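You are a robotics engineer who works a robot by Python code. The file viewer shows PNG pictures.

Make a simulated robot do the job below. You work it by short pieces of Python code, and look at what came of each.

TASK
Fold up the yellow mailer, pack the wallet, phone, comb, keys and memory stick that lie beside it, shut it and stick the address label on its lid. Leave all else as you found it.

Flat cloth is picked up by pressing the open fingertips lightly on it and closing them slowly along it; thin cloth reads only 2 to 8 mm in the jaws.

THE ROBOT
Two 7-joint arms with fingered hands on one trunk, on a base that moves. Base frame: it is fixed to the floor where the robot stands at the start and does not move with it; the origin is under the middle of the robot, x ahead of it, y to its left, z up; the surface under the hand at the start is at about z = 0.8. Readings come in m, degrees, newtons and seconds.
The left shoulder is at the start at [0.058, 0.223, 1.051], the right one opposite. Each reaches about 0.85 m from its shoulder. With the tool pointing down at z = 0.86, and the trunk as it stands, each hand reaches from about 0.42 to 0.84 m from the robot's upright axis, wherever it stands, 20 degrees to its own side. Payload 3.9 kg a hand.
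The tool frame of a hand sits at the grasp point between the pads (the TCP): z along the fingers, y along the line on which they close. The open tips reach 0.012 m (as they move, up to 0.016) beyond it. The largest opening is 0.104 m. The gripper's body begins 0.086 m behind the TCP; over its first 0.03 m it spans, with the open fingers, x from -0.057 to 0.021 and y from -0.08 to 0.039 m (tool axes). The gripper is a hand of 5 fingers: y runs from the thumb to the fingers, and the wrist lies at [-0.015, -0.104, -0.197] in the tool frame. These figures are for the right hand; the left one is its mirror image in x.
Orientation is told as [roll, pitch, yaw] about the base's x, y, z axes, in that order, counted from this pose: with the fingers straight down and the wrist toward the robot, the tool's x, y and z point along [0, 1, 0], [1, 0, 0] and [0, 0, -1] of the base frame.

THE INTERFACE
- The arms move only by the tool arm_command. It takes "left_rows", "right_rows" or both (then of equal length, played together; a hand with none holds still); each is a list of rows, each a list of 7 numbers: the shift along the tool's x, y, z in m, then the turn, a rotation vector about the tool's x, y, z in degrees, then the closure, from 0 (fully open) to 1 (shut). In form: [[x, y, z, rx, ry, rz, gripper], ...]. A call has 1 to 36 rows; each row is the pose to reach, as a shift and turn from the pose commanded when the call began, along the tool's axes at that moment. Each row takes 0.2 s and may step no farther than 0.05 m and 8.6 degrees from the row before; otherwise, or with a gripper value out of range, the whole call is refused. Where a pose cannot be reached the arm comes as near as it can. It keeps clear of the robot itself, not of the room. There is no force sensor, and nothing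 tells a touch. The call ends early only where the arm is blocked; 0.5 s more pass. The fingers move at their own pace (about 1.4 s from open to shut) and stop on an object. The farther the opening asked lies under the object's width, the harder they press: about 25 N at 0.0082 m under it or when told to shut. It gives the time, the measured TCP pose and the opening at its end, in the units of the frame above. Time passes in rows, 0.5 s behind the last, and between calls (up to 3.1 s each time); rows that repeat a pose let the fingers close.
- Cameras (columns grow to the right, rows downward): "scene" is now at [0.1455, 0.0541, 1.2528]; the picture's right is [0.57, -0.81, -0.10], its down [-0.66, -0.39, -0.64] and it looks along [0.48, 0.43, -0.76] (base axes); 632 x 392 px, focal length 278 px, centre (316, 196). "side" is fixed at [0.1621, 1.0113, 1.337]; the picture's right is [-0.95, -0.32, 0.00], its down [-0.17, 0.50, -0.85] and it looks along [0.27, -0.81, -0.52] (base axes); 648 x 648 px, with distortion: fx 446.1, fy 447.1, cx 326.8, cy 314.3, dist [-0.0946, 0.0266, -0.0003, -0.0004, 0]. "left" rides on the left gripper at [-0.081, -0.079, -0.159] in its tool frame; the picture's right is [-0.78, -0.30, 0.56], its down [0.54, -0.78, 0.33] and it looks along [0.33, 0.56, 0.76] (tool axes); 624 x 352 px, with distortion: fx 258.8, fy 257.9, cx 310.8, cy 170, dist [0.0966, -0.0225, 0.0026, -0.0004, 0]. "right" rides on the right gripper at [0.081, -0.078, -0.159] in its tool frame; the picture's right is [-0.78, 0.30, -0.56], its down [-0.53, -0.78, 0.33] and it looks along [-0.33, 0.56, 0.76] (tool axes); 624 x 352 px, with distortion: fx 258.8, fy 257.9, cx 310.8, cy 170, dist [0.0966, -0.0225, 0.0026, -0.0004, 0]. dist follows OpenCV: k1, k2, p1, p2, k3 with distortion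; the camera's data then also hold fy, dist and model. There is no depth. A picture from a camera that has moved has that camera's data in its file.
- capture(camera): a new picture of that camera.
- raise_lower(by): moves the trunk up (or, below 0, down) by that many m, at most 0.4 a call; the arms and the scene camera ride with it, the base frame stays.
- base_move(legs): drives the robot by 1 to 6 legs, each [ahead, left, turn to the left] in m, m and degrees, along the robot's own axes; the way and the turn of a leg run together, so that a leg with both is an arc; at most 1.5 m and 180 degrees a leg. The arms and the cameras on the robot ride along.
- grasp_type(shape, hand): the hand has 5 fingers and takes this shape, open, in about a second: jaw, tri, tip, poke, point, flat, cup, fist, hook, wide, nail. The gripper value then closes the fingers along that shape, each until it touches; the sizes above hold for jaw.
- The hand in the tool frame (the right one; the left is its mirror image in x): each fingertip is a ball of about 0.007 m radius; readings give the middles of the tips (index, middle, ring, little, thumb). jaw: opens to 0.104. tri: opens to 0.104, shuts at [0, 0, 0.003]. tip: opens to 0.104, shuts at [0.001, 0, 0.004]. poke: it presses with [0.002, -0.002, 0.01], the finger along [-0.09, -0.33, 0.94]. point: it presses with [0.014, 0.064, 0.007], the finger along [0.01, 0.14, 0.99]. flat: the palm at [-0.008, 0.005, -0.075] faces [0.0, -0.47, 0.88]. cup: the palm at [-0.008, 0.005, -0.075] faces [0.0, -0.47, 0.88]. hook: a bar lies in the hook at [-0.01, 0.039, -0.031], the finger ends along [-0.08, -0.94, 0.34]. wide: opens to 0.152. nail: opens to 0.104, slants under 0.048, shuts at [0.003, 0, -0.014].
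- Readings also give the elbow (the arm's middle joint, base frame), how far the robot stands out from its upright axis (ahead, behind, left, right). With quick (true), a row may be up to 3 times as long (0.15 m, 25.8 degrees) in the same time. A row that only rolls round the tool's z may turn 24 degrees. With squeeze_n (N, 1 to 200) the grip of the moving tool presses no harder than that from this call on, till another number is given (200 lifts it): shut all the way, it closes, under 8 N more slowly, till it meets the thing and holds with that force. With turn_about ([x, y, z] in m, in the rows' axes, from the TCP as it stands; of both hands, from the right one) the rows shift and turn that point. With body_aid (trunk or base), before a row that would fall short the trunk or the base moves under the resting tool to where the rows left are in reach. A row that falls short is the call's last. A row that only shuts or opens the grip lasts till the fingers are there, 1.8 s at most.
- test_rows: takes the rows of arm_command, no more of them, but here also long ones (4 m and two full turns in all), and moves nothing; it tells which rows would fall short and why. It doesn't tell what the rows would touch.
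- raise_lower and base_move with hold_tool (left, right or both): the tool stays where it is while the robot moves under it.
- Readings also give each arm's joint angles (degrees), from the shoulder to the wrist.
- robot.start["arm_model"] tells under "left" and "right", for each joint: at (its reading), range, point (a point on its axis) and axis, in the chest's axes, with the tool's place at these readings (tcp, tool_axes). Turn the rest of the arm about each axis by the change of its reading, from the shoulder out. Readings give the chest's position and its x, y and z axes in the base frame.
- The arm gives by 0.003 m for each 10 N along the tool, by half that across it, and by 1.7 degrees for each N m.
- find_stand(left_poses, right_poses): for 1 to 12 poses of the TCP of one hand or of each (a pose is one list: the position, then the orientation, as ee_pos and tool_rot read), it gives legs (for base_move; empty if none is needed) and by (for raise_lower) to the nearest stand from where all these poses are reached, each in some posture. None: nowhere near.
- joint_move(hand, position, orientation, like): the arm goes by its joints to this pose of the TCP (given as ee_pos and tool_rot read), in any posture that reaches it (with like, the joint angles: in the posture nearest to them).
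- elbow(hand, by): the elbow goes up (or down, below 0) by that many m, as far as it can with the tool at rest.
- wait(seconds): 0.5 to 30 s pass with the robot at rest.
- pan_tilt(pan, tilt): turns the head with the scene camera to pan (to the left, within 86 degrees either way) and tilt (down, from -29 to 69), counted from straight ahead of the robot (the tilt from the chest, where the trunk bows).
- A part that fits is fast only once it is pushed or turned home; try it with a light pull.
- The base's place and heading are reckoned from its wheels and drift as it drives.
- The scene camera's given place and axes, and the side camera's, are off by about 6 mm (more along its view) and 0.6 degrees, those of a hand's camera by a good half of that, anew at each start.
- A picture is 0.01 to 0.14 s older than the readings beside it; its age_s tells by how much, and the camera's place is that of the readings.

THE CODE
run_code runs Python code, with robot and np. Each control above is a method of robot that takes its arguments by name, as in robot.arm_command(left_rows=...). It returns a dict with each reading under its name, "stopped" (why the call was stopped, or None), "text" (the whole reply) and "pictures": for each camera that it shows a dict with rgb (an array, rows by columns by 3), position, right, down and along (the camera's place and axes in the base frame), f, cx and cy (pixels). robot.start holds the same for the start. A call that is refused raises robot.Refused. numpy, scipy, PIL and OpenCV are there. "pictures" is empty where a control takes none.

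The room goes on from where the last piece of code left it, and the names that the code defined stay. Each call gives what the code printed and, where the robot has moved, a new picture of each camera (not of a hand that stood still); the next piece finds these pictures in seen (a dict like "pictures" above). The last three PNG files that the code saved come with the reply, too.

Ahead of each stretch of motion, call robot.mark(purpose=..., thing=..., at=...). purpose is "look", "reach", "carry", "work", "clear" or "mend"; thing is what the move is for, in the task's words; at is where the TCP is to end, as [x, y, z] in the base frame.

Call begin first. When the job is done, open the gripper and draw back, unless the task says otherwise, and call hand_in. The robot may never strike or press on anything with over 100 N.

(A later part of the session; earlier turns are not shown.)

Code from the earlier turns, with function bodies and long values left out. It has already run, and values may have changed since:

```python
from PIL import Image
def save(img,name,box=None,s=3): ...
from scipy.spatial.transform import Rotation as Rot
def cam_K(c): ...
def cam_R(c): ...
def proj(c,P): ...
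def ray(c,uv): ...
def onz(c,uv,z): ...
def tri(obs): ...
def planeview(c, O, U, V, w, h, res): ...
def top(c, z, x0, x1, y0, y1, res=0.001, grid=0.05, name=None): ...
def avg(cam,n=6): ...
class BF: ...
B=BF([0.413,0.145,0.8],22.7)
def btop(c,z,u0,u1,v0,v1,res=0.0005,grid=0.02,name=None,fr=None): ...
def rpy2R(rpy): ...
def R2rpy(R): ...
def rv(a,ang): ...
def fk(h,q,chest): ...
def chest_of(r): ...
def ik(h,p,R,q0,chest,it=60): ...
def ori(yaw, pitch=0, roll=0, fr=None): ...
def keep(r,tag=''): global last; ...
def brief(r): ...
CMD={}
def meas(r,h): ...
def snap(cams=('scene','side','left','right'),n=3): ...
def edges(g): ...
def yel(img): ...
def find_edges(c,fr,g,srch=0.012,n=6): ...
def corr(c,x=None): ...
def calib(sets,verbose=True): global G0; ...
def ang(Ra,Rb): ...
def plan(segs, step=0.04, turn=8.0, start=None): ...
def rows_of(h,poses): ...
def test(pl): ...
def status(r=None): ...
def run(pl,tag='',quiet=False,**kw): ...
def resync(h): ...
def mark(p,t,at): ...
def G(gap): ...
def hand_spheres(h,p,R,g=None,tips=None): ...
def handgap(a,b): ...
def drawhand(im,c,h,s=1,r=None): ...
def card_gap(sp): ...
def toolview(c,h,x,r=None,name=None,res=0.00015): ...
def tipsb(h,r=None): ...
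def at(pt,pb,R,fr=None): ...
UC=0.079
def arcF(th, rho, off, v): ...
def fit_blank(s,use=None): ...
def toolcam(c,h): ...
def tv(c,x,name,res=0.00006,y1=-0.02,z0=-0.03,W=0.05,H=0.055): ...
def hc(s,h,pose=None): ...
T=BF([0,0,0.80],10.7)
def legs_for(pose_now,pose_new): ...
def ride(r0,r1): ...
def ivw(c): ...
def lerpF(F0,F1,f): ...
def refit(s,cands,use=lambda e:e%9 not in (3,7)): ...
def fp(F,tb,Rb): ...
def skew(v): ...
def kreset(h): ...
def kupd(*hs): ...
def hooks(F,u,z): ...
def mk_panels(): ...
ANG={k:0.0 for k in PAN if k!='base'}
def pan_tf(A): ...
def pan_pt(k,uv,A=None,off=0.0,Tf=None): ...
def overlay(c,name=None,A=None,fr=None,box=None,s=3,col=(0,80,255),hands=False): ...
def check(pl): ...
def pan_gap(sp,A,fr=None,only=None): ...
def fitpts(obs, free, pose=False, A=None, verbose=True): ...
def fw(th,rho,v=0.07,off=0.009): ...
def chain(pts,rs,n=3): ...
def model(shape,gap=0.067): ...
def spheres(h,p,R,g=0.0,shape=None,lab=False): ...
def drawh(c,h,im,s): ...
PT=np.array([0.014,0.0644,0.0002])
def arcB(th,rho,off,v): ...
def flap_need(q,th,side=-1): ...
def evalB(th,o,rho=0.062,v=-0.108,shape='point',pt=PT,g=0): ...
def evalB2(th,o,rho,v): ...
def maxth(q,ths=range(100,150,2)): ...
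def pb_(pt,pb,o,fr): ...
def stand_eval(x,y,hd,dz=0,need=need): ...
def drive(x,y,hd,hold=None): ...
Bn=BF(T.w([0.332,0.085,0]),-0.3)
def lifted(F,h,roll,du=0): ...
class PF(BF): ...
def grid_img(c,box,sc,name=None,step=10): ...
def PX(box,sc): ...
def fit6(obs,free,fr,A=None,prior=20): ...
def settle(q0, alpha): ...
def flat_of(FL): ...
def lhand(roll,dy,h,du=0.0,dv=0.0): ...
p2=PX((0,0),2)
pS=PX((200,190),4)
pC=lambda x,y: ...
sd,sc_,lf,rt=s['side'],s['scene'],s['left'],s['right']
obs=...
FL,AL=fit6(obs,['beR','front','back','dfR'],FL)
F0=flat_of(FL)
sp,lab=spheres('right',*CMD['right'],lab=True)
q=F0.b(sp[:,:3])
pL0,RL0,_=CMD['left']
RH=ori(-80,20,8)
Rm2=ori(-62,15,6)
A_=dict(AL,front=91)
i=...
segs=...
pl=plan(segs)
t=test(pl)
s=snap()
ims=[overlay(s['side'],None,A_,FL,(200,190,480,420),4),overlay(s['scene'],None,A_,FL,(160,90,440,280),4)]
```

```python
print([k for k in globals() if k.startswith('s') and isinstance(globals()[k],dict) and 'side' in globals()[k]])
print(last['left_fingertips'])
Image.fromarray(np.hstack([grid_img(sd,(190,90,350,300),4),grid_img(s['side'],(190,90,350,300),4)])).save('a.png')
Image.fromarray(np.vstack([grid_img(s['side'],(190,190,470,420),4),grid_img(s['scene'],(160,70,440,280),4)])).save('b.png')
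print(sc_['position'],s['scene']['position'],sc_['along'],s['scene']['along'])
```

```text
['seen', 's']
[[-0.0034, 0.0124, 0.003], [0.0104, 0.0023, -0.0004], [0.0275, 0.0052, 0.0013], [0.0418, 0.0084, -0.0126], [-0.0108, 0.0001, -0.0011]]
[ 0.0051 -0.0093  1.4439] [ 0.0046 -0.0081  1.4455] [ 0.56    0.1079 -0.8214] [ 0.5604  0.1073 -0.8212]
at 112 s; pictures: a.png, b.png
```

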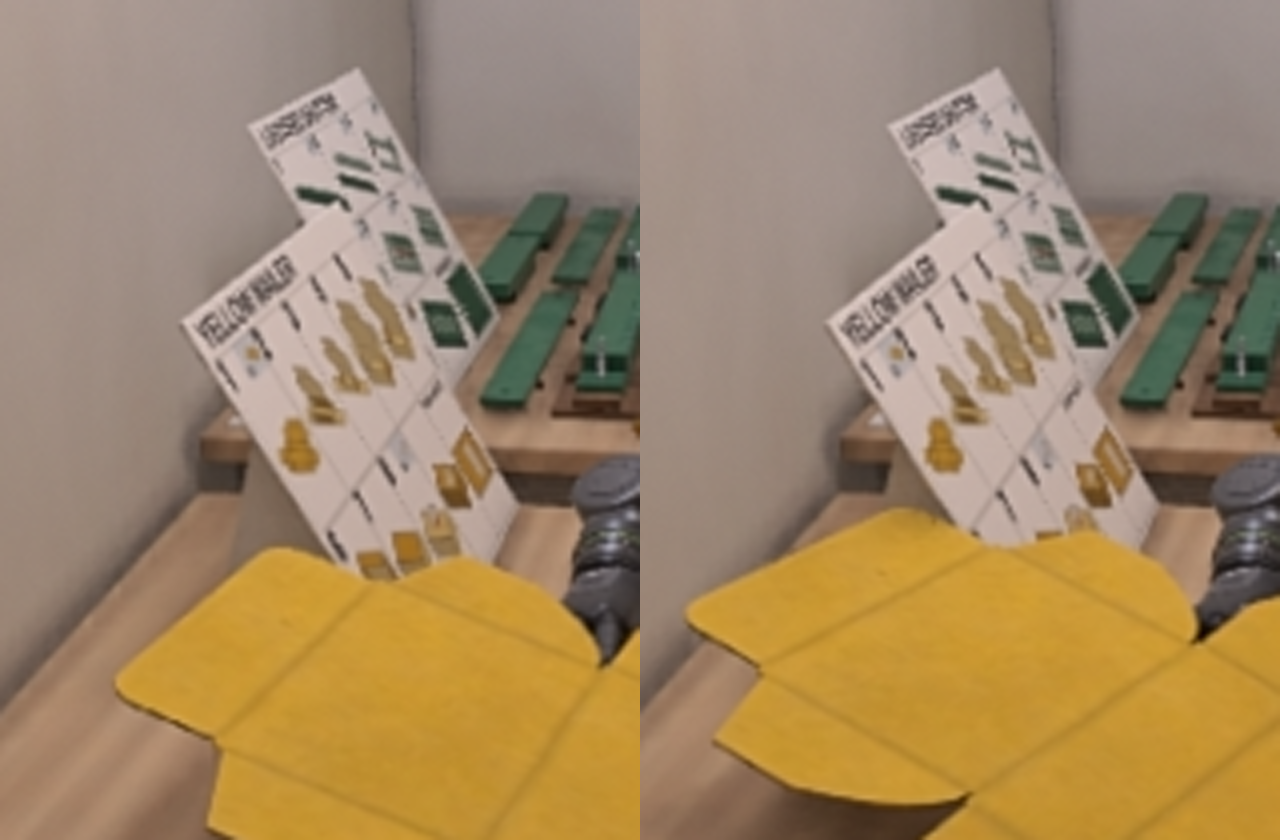

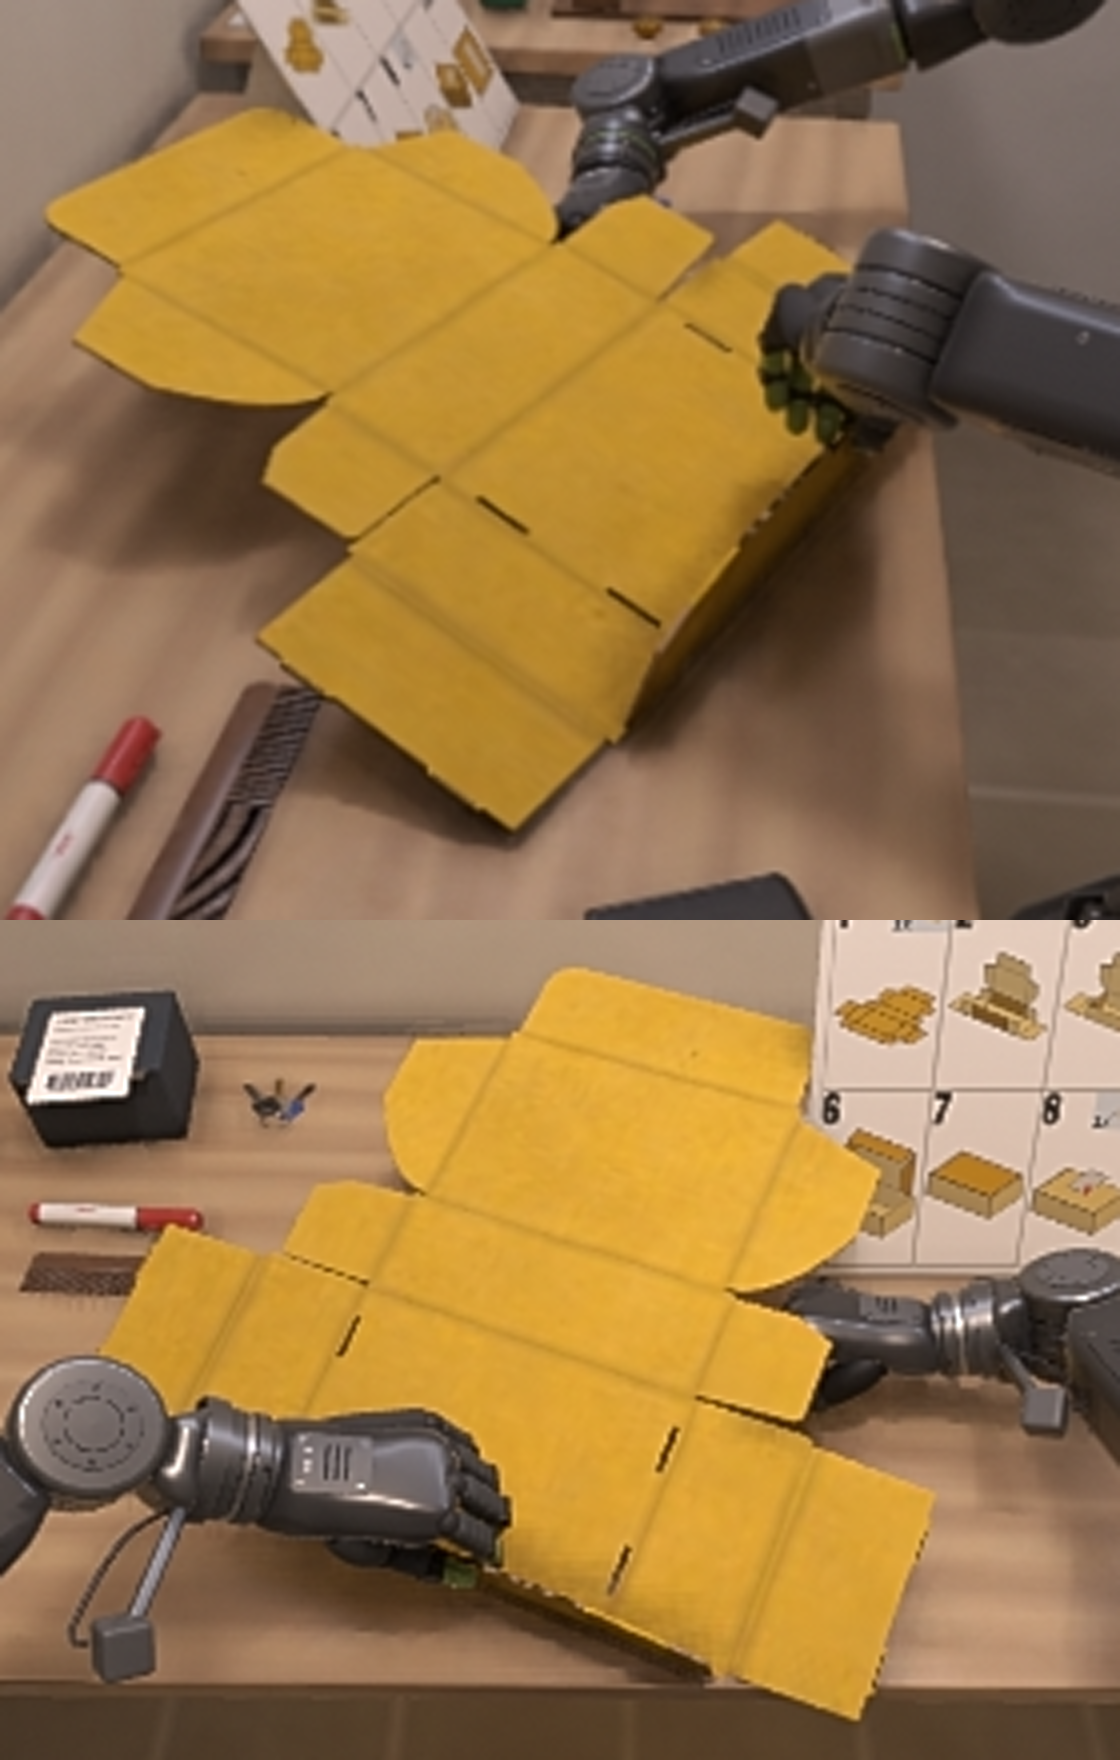

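```python
pS=PX((190,190),4);pC=lambda x,y:PX((160,70),4)(x,y-920)
sd,sc_,lf,rt=s['side'],s['scene'],s['left'],s['right']
obs=[(sd,'inL',(72.7,286),pS(257,637)),(sd,'inL',(-72.7,286),pS(513,830)),(sd,'dfL',(280,183),pS(75,340)),(sd,'beL',(137,197),pS(263,481)),(sd,'inR',(72.7,-286),pS(780,221)),(sd,'dfR',(280,-183),pS(445,130)),(sd,'beR',(137,-197),pS(643,195)),(sd,'beR',(84,-196),pS(714,237)),
(sc_,'inR',(72.7,-286),pC(935,1495)),(sc_,'inR',(-72.7,-286),pC(859,1720)),(sc_,'inL',(72.7,286),pC(166,1225)),(sc_,'dfL',(280,183),pC(415,1039)),(sc_,'dfR',(280,-183),pC(881,1172)),(lf,'feR',(-137,-197),p2(696,150)),(rt,'beR',(84,-196),p2(540,914-704)),(rt,'inR',(72.7,-286),p2(80,1240-704))]
Fi=PF(FL.c+[0.07,0,0],rv([0,0,1],-15)@FL.R)
FL2,AL2=fit6(obs,['beR','front','back','dfR'],Fi)
F2=flat_of(FL2);print(T.b(F2.c),F2.yaw, np.round(Rot.from_matrix(F2.R.T@FL2.R).as_euler('xyz',degrees=True),1))
ims=[overlay(s['side'],None,AL2,FL2,(190,190,470,420),4),overlay(s['scene'],None,AL2,FL2,(160,70,440,280),4)]
Image.fromarray(np.vstack(ims)).save('a.png')
Image.fromarray(np.vstack([overlay(s[k],None,AL2,FL2,None,2) for k in ['left','right']])).save('c.png')
sp,lab=spheres('right',*CMD['right'],lab=True);print(pan_gap(sp,AL2,FL2))
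print('finger',np.round(FL2.b(CMD['right'][0]+CMD['right'][1]@PT)*1000,1),np.round(F2.b(sp[[83,88,93],:3])*1000,1))
pm,Rm=meas(last,'left');print('left tips',np.round(FL2.b(np.array(last['left_fingertips'])@Rm.T+pm)*1000,1))
print(T.b(FL2.w([[-0.079,-0.045,0],[-0.0727,0.286,0],[0.0727,0.286,0],[-0.0727,-0.286,0],[0.34,-0.11,0]]))*1000)
```

```text
T [409.2206  88.3396  31.5082] rpy [  0.2 -20.5 -11.9] {'beR': 13.2, 'front': 89.8, 'back': -5.0, 'dfR': 1.7} res 2.5 0.67
[0.4139 0.0865 0.    ] -11.877408827540041 [  0.2 -20.5  -0.1]
{'base': (26, 93), 'front': (171, 93), 'back': (1, 88), 'lid': (27, 87), 'tuck': (121, 70), 'feL': (279, 93), 'beL': (217, 93), 'dfL': (216, 93), 'sideL': (220, 93), 'stripL': (298, 93), 'inL': (305, 93), 'feR': (173, 93), 'beR': (-4, 83), 'dfR': (9, 43), 'sideR': (29, 91), 'stripR': (45, 100), 'inR': (47, 98)}
finger [  98.  -101.7  -27.3] [[ 133.  -166.3   81.3]
 [ 114.9 -129.7   64.7]
 [  96.4 -101.9   40.2]]
left tips [[-71.1 -50.5  48.9]
 [-63.5 -34.9  47.5]
 [-47.2 -30.3  43.3]
 [-32.1 -23.1  54.7]
 [-83.1 -42.1  51.7]]
[[ 323.651    75.2638    3.7075]
 [ 456.178   378.6246    6.7922]
 [ 581.8711  326.2155   57.7401]
 [ 236.57   -149.5364    5.2764]
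 [ 660.9061 -135.782   150.3521]]
at 112 s; pictures: a.png, c.png
```

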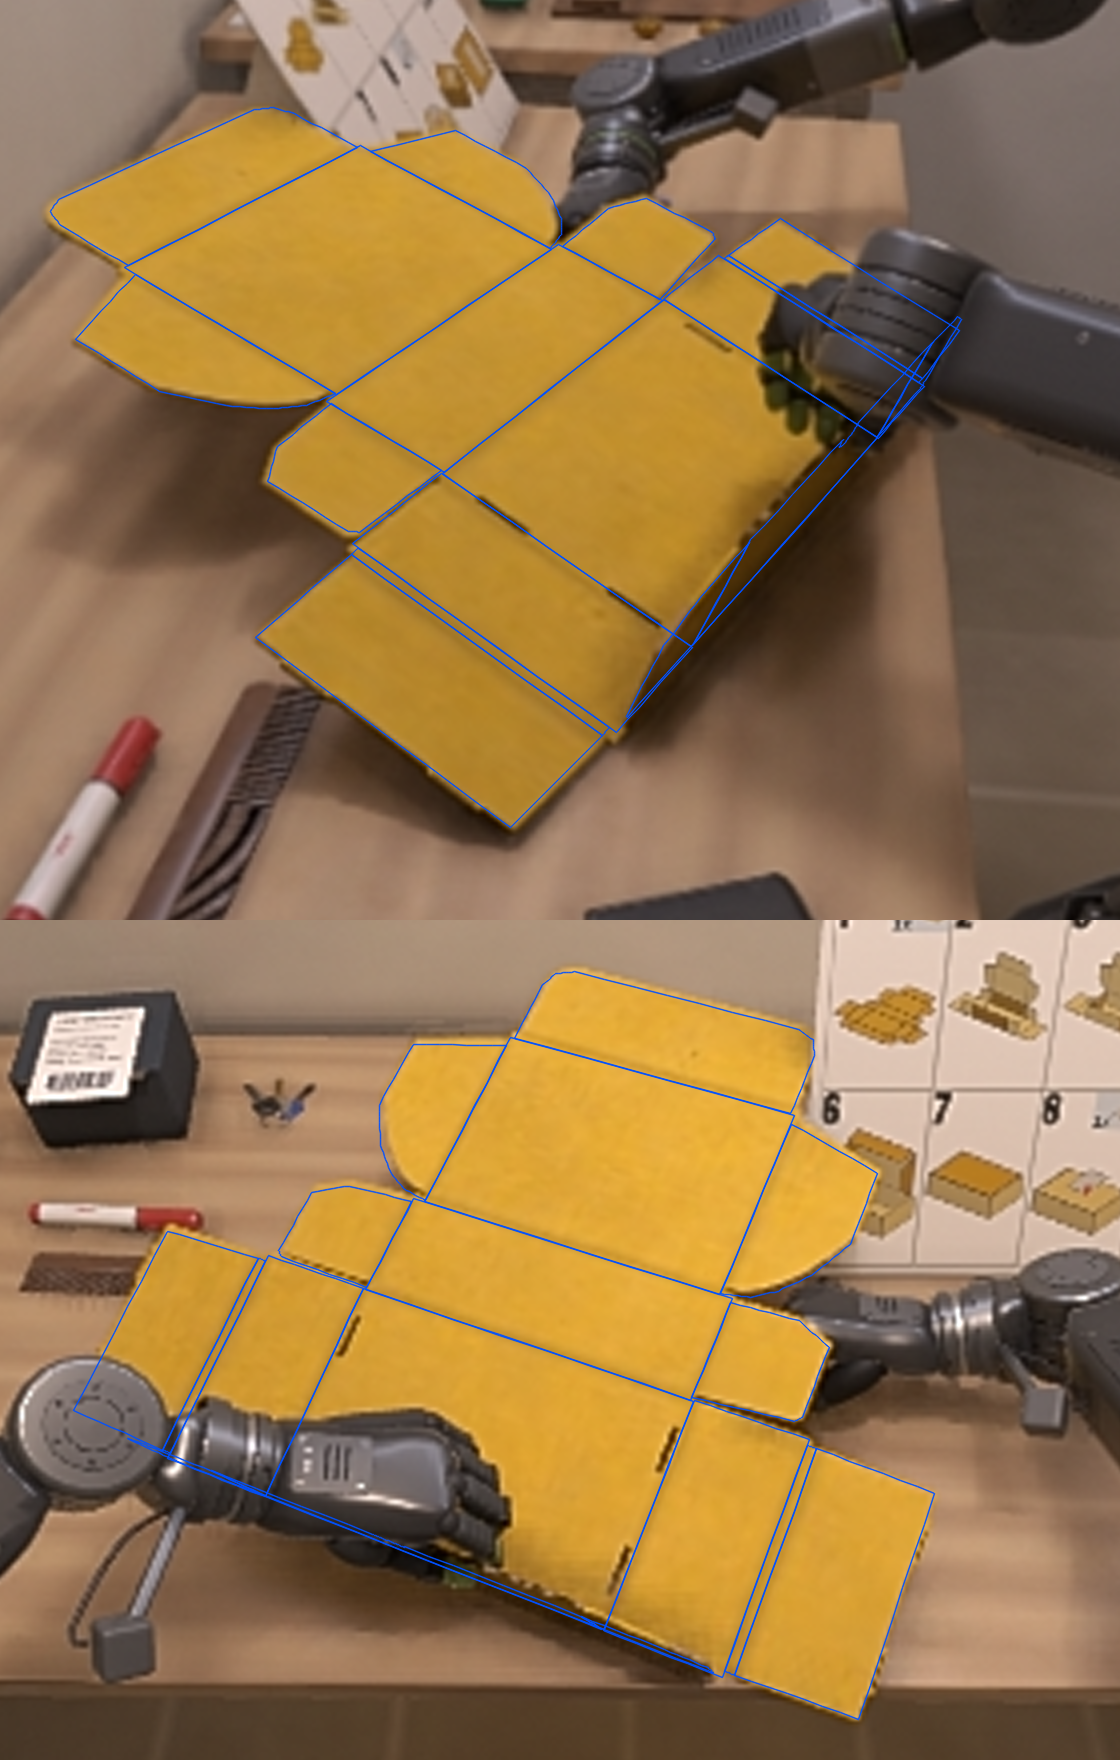

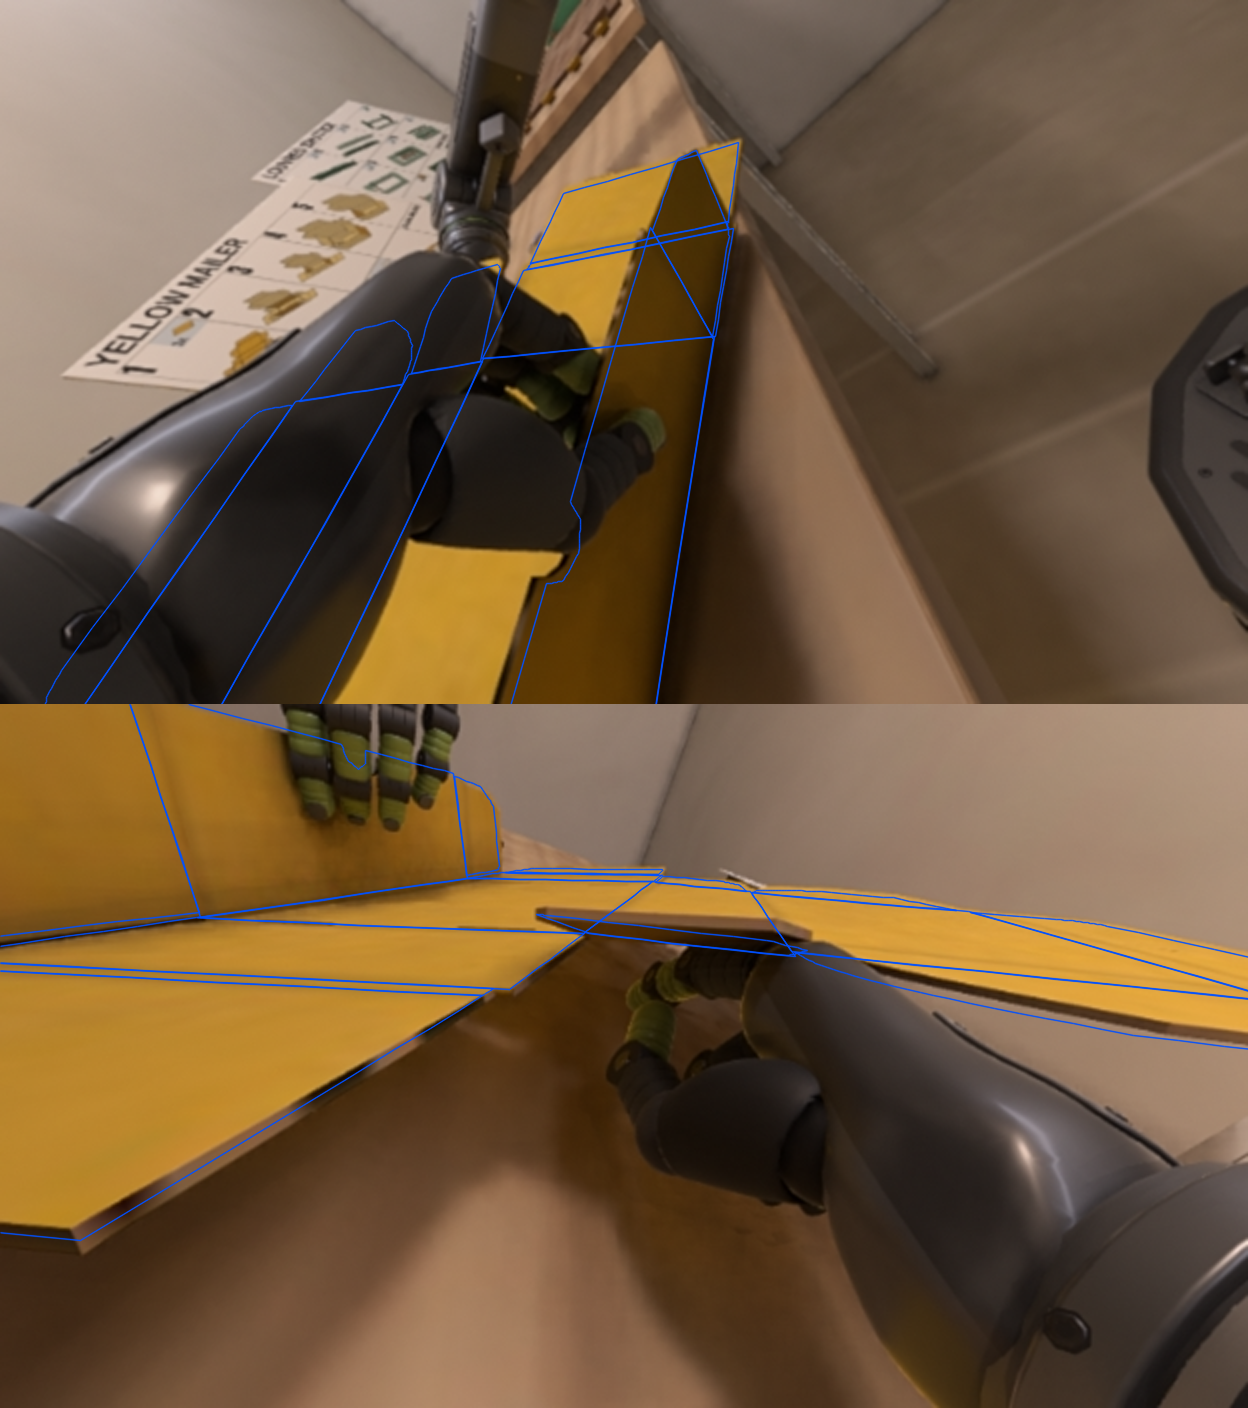

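```python
Af=dict(ANG,front=91)
for gap in (0.06,0.08,0.1):
  for pitch in (-15,-5,5,15):
    best=None
    for uf in np.arange(-0.065,-0.005,0.005):
        R=ori(-5,pitch,0);g=G(gap)
        sp,lab=spheres('left',np.zeros(3),R,g,lab=True);lab=np.array(lab)
        m=np.array([('thumb' not in l) for l in lab]);i=np.argmin(np.where(m,sp[:,2]-sp[:,3],9))
        p=B.w([uf,-0.035,0.0015+sp[i,3]-0.003])-sp[i,:3]
        q=spheres('left',p,R,g);d=pan_gap(q,Af,only=['front'])['front']
        th=max([t for t in range(100,150) if min(v[0] for v in pan_gap(q,dict(Af,back=t),only=['back','lid','tuck']).values())>0 and all(min(v[0] for v in pan_gap(q,dict(Af,back=t2),only=['back','lid','tuck']).values())>0 for t2 in (t-10,t-20))][:60] or [0]) if d[0]>-3 else 0
        if best is None or d[0]>best[1][0]: best=(round(uf,3),d,lab[d[1]],th,np.round(B.b(p)*1000),round(float((q[~m,2]-q[~m,3]).min()-0.8005)*1000))
    print(gap,pitch,best)
print(set(lab))
```

```text
0.06 -15 (np.float64(-0.055), (14, 2), np.str_('palm'), 124, array([-91., -43.,  19.]), 19)
0.06 -5 (np.float64(-0.045), (9, 2), np.str_('palm'), 130, array([-82., -43.,  13.]), 6)
0.06 5 (np.float64(-0.03), (4, 3), np.str_('palm'), 136, array([-68., -43.,   7.]), -7)
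0.06 15 (np.float64(-0.01), (-4, 4), np.str_('palm'), 0, array([-48., -43.,   0.]), -20)
0.08 -15 (np.float64(-0.045), (16, 2), np.str_('palm'), 124, array([-90., -42.,  22.]), 24)
0.08 -5 (np.float64(-0.03), (10, 87), np.str_('thumb'), 129, array([-77., -42.,  14.]), 8)
0.08 5 (np.float64(-0.02), (3, 3), np.str_('palm'), 136, array([-68., -42.,   6.]), -9)
0.08 15 (np.float64(-0.04), (-8, 54), np.str_('fing'), 0, array([-87., -42.,  -2.]), -25)
0.1 -15 (np.float64(-0.035), (18, 1), np.str_('palm'), 123, array([-90., -41.,  25.]), 29)
0.1 -5 (np.float64(-0.02), (11, 90), np.str_('thumb'), 129, array([-77., -41.,  15.]), 10)
0.1 5 (np.float64(-0.01), (2, 3), np.str_('palm'), 136, array([-68., -41.,   5.]), -11)
0.1 15 (np.float64(-0.05), (-8, 47), np.str_('index'), 0, array([-107.,  -41.,   -5.]), -30)
{np.str_('fing'), np.str_('index'), np.str_('wrist'), np.str_('flange'), np.str_('cam'), np.str_('thumb'), np.str_('palm')}
at 112 s; pictures: none, as the robot has not moved
```

```python
pc=CMD['left'][0].copy()
print(B.b(pc),B.b(pL0))
segs=[dict(left=(B.w([-0.036,0.008,0.058]),ori(-62,12,6),1.0),n=3),dict(left=(B.w([-0.05,0.0,0.063]),ori(-38,2,2),1.0),n=4),dict(left=(B.w([-0.064,-0.014,0.064]),ori(-22,-3,2),1.0),n=4)]
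pl=plan(segs);t=test(pl);print('short' in t['text'])
mark('mend','yellow mailer',pl['left'][-1][0])
run(pl,squeeze_n=18)
s=snap()
ims=[overlay(s['side'],None,A_,FL,(190,190,470,420),4),overlay(s['scene'],None,A_,FL,(160,70,440,280),4)]
Image.fromarray(np.vstack(ims)).save('a.png')
```

```text
[-0.032  0.01   0.048] [-0.0846 -0.0392  0.0597]
TEST 11 every row is in reach
left fingertips at the last pose, as now bent (base frame): [[0.272, 0.111, 0.86], [0.268, 0.128, 0.865], [0.276, 0.142, 0.864], [0.284, 0.154, 0.879], [0.257, 0.108, 0.866]]
False
t 114.8 rows 11
  left box [-65.4 -12.3  63.2] err mm [-1.4  1.7 -0.8] rot err 0.4 gap 0.0031 q [28.5, 28.4, -58.5, 119.8, 23.3, -77.0, 26.7]
  right box [ 140.8 -147.1    0.5] err mm [ 0.6 -1.8 -0.2] rot err 0.2 gap 0.0957 q [39.0, 21.7, -28.4, 33.8, 112.9, -77.4, -90.0]
at 115 s; pictures: scene, left, side, a.png
```

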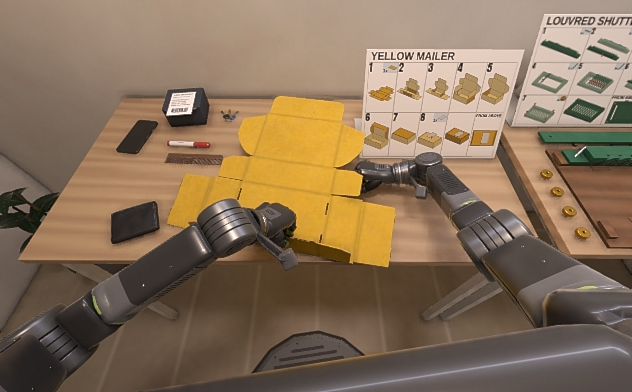

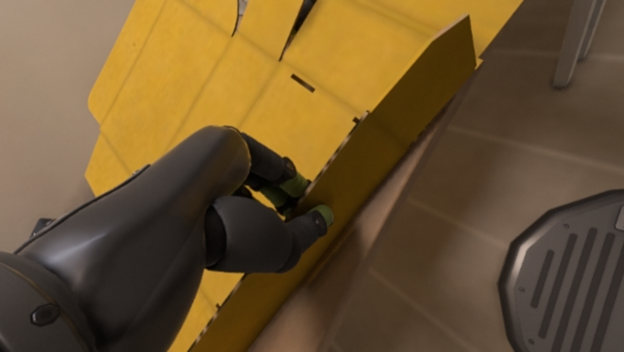

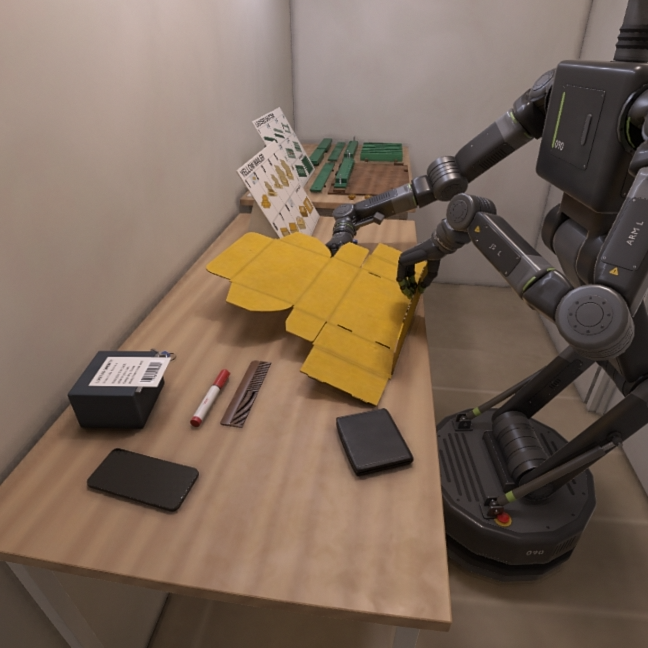

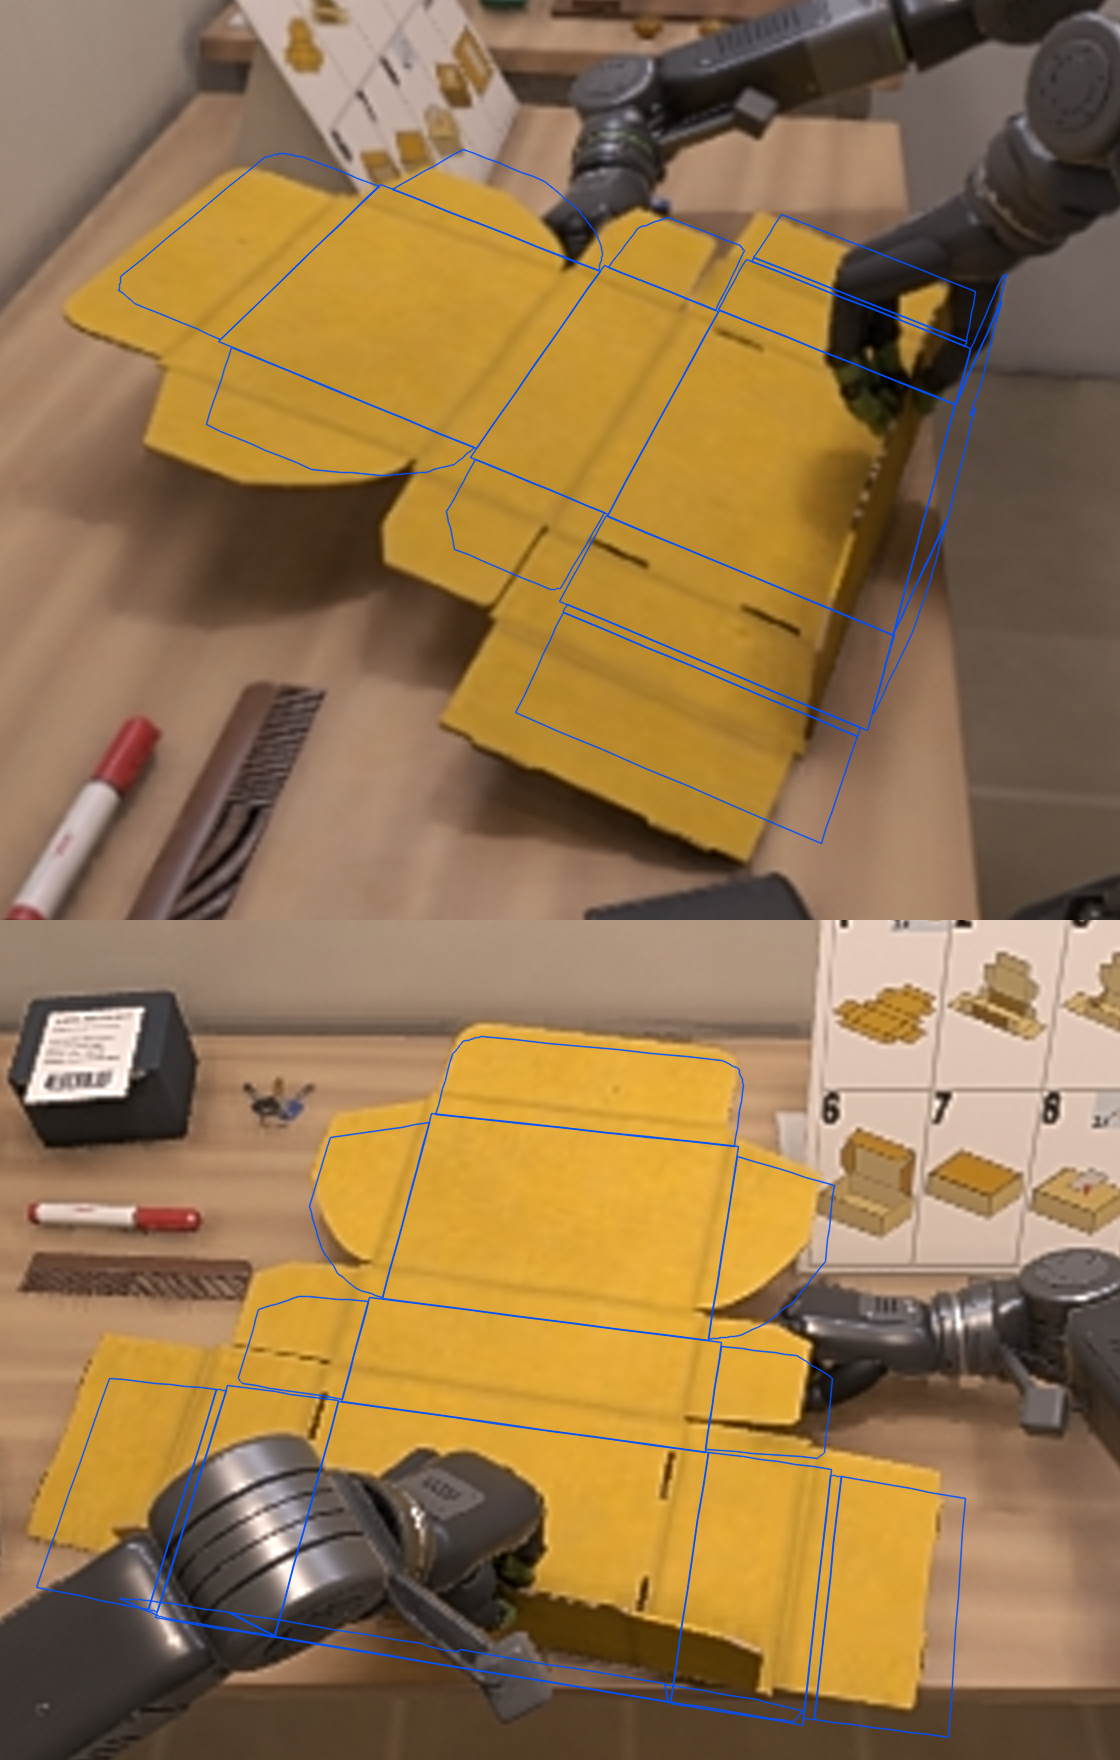

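```python
pS=PX((190,190),4);pC=lambda x,y:PX((160,70),4)(x,y-920)
sd,sc_,lf,rt=s['side'],s['scene'],s['left'],s['right']
obs=[(sd,'inL',(72.7,286),pS(439,724)),(sd,'inL',(-72.7,286),pS(745,862)),(sd,'dfL',(280,183),pS(144,443)),(sd,'beL',(137,197),pS(385,562)),(sd,'inR',(72.7,-286),pS(759,212)),(sd,'dfR',(280,-183),pS(430,165)),(sd,'beR',(137,-197),pS(642,207)),(sd,'beR',(84,-196),pS(715,237)),
(sc_,'inR',(72.7,-286),pC(941,1471)),(sc_,'inR',(-72.7,-286),pC(914,1708)),(sc_,'inL',(72.7,286),pC(106,1334)),(sc_,'inL',(-72.7,286),pC(29,1535)),(sc_,'dfL',(280,183),pC(332,1113)),(sc_,'dfR',(280,-183),pC(820,1170)),(lf,'feR',(-137,-197),(468,14))]
FL3,AL3=fit6(obs,['beR','front','back'],FL,A=dict(ANG,dfR=3))
F3=flat_of(FL3);print(T.b(F3.c),F3.yaw, np.round(Rot.from_matrix(F3.R.T@FL3.R).as_euler('xyz',degrees=True),1))
Image.fromarray(np.vstack([overlay(s[k],None,AL3,FL3,None,2) for k in ['left','right']])).save('c.png')
sp,lab=spheres('right',*CMD['right'],lab=True);print(pan_gap(sp,AL3,FL3))
print('finger',np.round(FL3.b(CMD['right'][0]+CMD['right'][1]@PT)*1000,1),np.round(F3.b(sp[[83,88,93],:3])*1000,1))
pm,Rm=meas(last,'left');print('left tips',np.round(FL3.b(np.array(last['left_fingertips'])@Rm.T+pm)*1000,1),F3.b(pm))
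print(T.b(FL3.w([[-0.079,-0.045,0],[-0.0727,0.286,0],[0.0727,0.286,0],[-0.0727,-0.286,0],[0.34,-0.11,0]]))*1000)
```

```text
T [366.2055  86.568   29.6007] rpy [ -1.9 -15.   -0.6] {'beR': 15.1, 'front': 100.9, 'back': -2.3} res 1.6 0.59
[0.3687 0.0854 0.    ] -1.0557209339260778 [ -1.9 -15.    0.5]
{'base': (40, 93), 'front': (192, 103), 'back': (4, 90), 'lid': (22, 89), 'tuck': (124, 70), 'feL': (298, 93), 'beL': (224, 93), 'dfL': (218, 93), 'sideL': (229, 93), 'stripL': (307, 93), 'inL': (314, 93), 'feR': (186, 103), 'beR': (-3, 84), 'dfR': (11, 57), 'sideR': (38, 105), 'stripR': (45, 100), 'inR': (45, 98)}
finger [ 119.8 -108.7  -25. ] [[ 143.4 -178.    81.3]
 [ 132.5 -138.7   64.7]
 [ 119.5 -107.9   40.2]]
left tips [[-64.5 -46.9  44.7]
 [-64.3 -28.3  47.1]
 [-59.5 -12.   50.5]
 [-48.9  -0.3  62.4]
 [-75.9 -46.   53.2]] [-0.0858 -0.0344  0.0632]
[[ 282.2055   57.4289   10.6031]
 [ 355.5755  380.127     1.4688]
 [ 493.3127  352.7151   39.1279]
 [ 239.0982 -179.5791   20.0735]
 [ 665.8875  -85.1672  121.2399]]
at 115 s; pictures: c.png
```

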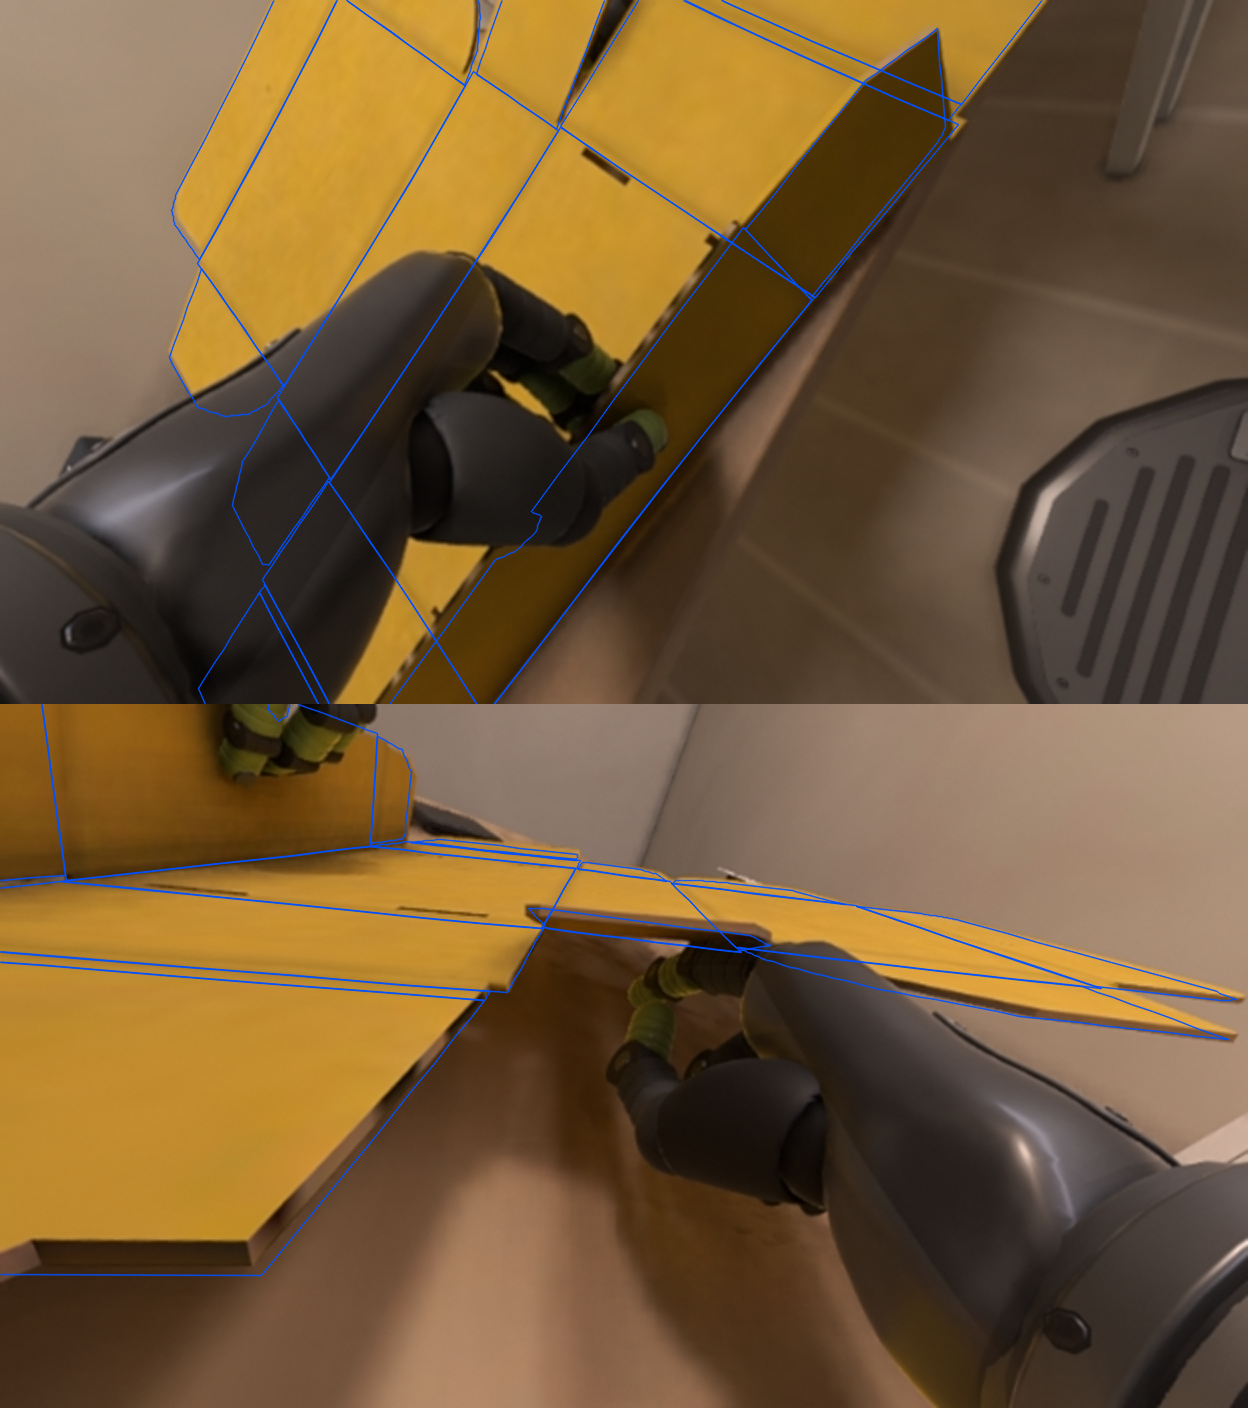

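```python
Bt=BF(F3.w([-0.014,-0.008,0]),F3.yaw+0.5);B.set(Bt.c,Bt.yaw)
def pitched(al,fr=None):
    fr=fr or B;R=fr.R@rv([0,1,0],-al);return PF(fr.w([-UC,0,0])+R@[UC,0,0],R)
RS=ori(-6,-4,0);gS=G(0.07)
segs=[dict(left=(B.w([-0.087,-0.0344,0.055]),ori(-14,-5,0),1.0),n=3),dict(left=(B.w([-0.089,-0.036,0.050]),ori(-10,-6,0),G(0.03)),n=2),dict(left=(B.w([-0.085,-0.04,0.028]),ori(-6,-6,0),gS),n=4)]
pl=plan(segs)
for p,R,g in pl['left']: print(np.round(B.b(p)*1000),pan_gap(spheres('left',p,R,g),dict(ANG,front=91),pitched(16),only=['front','base']))
for al,z,u in ((12,0.024,-0.083),(8,0.02,-0.081),(4,0.016,-0.079),(0,0.012,-0.078)):
    print(al,pan_gap(spheres('left',B.w([u,-0.04,z]),RS,gS),dict(ANG,front=91),pitched(al),only=['front','base']))
t=test(pl);print('short' in t['text'])
mark('reach','floor panel of the yellow mailer',pl['left'][-1][0])
run(pl,squeeze_n=18)
s=snap()
A_=dict(ANG,front=91,beR=13)
ims=[overlay(s['side'],None,A_,pitched(16),(190,190,470,420),4),overlay(s['scene'],None,A_,pitched(16),(160,70,440,280),4)]
Image.fromarray(np.vstack(ims)).save('a.png')
Image.fromarray(np.vstack([overlay(s[k],None,A_,pitched(16),None,2) for k in ['left','right']])).save('c.png')
print(last['left_fingertips'])
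```

```text
[-76. -30.  61.] {'base': (42, 66), 'front': (-4, 99)}
[-82. -32.  58.] {'base': (41, 66), 'front': (-9, 99)}
[-87. -34.  55.] {'base': (39, 66), 'front': (-8, 102)}
[-88. -35.  52.] {'base': (34, 64), 'front': (1, 99)}
[-89. -36.  50.] {'base': (29, 64), 'front': (8, 95)}
[-88. -37.  44.] {'base': (22, 64), 'front': (9, 94)}
[-87. -38.  39.] {'base': (15, 64), 'front': (10, 93)}
[-86. -39.  34.] {'base': (7, 64), 'front': (10, 92)}
[-85. -40.  28.] {'base': (0, 64), 'front': (9, 90)}
12 {'base': (0, 64), 'front': (9, 89)}
8 {'base': (-2, 64), 'front': (9, 88)}
4 {'base': (-3, 64), 'front': (9, 88)}
0 {'base': (-4, 64), 'front': (9, 2)}
TEST 9 every row is in reach
left fingertips at the last pose, as now bent (base frame): [[0.257, 0.098, 0.822], [0.253, 0.116, 0.825], [0.254, 0.133, 0.827], [0.259, 0.147, 0.841], [0.245, 0.095, 0.829]]
False
t 117.2 rows 9
  left box [-84.8 -39.7  28.1] err mm [0.2 0.3 0.1] rot err 0.2 gap 0.0563 q [22.5, 23.2, -59.0, 116.8, 12.4, -82.3, 39.6]
  right box [ 137.3 -155.6    0.6] err mm [ 0.5 -1.9 -0.1] rot err 0.2 gap 0.0000 q [39.0, 21.7, -28.4, 33.9, 112.9, -77.4, -90.0]
[[-0.0058, 0.0409, 0.0029], [0.0111, 0.0367, 0.0035], [0.0273, 0.0361, 0.0005], [0.0426, 0.0405, -0.0121], [0.0001, -0.0362, 0.0031]]
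at 118 s; pictures: scene, left, side, a.png, c.png
```

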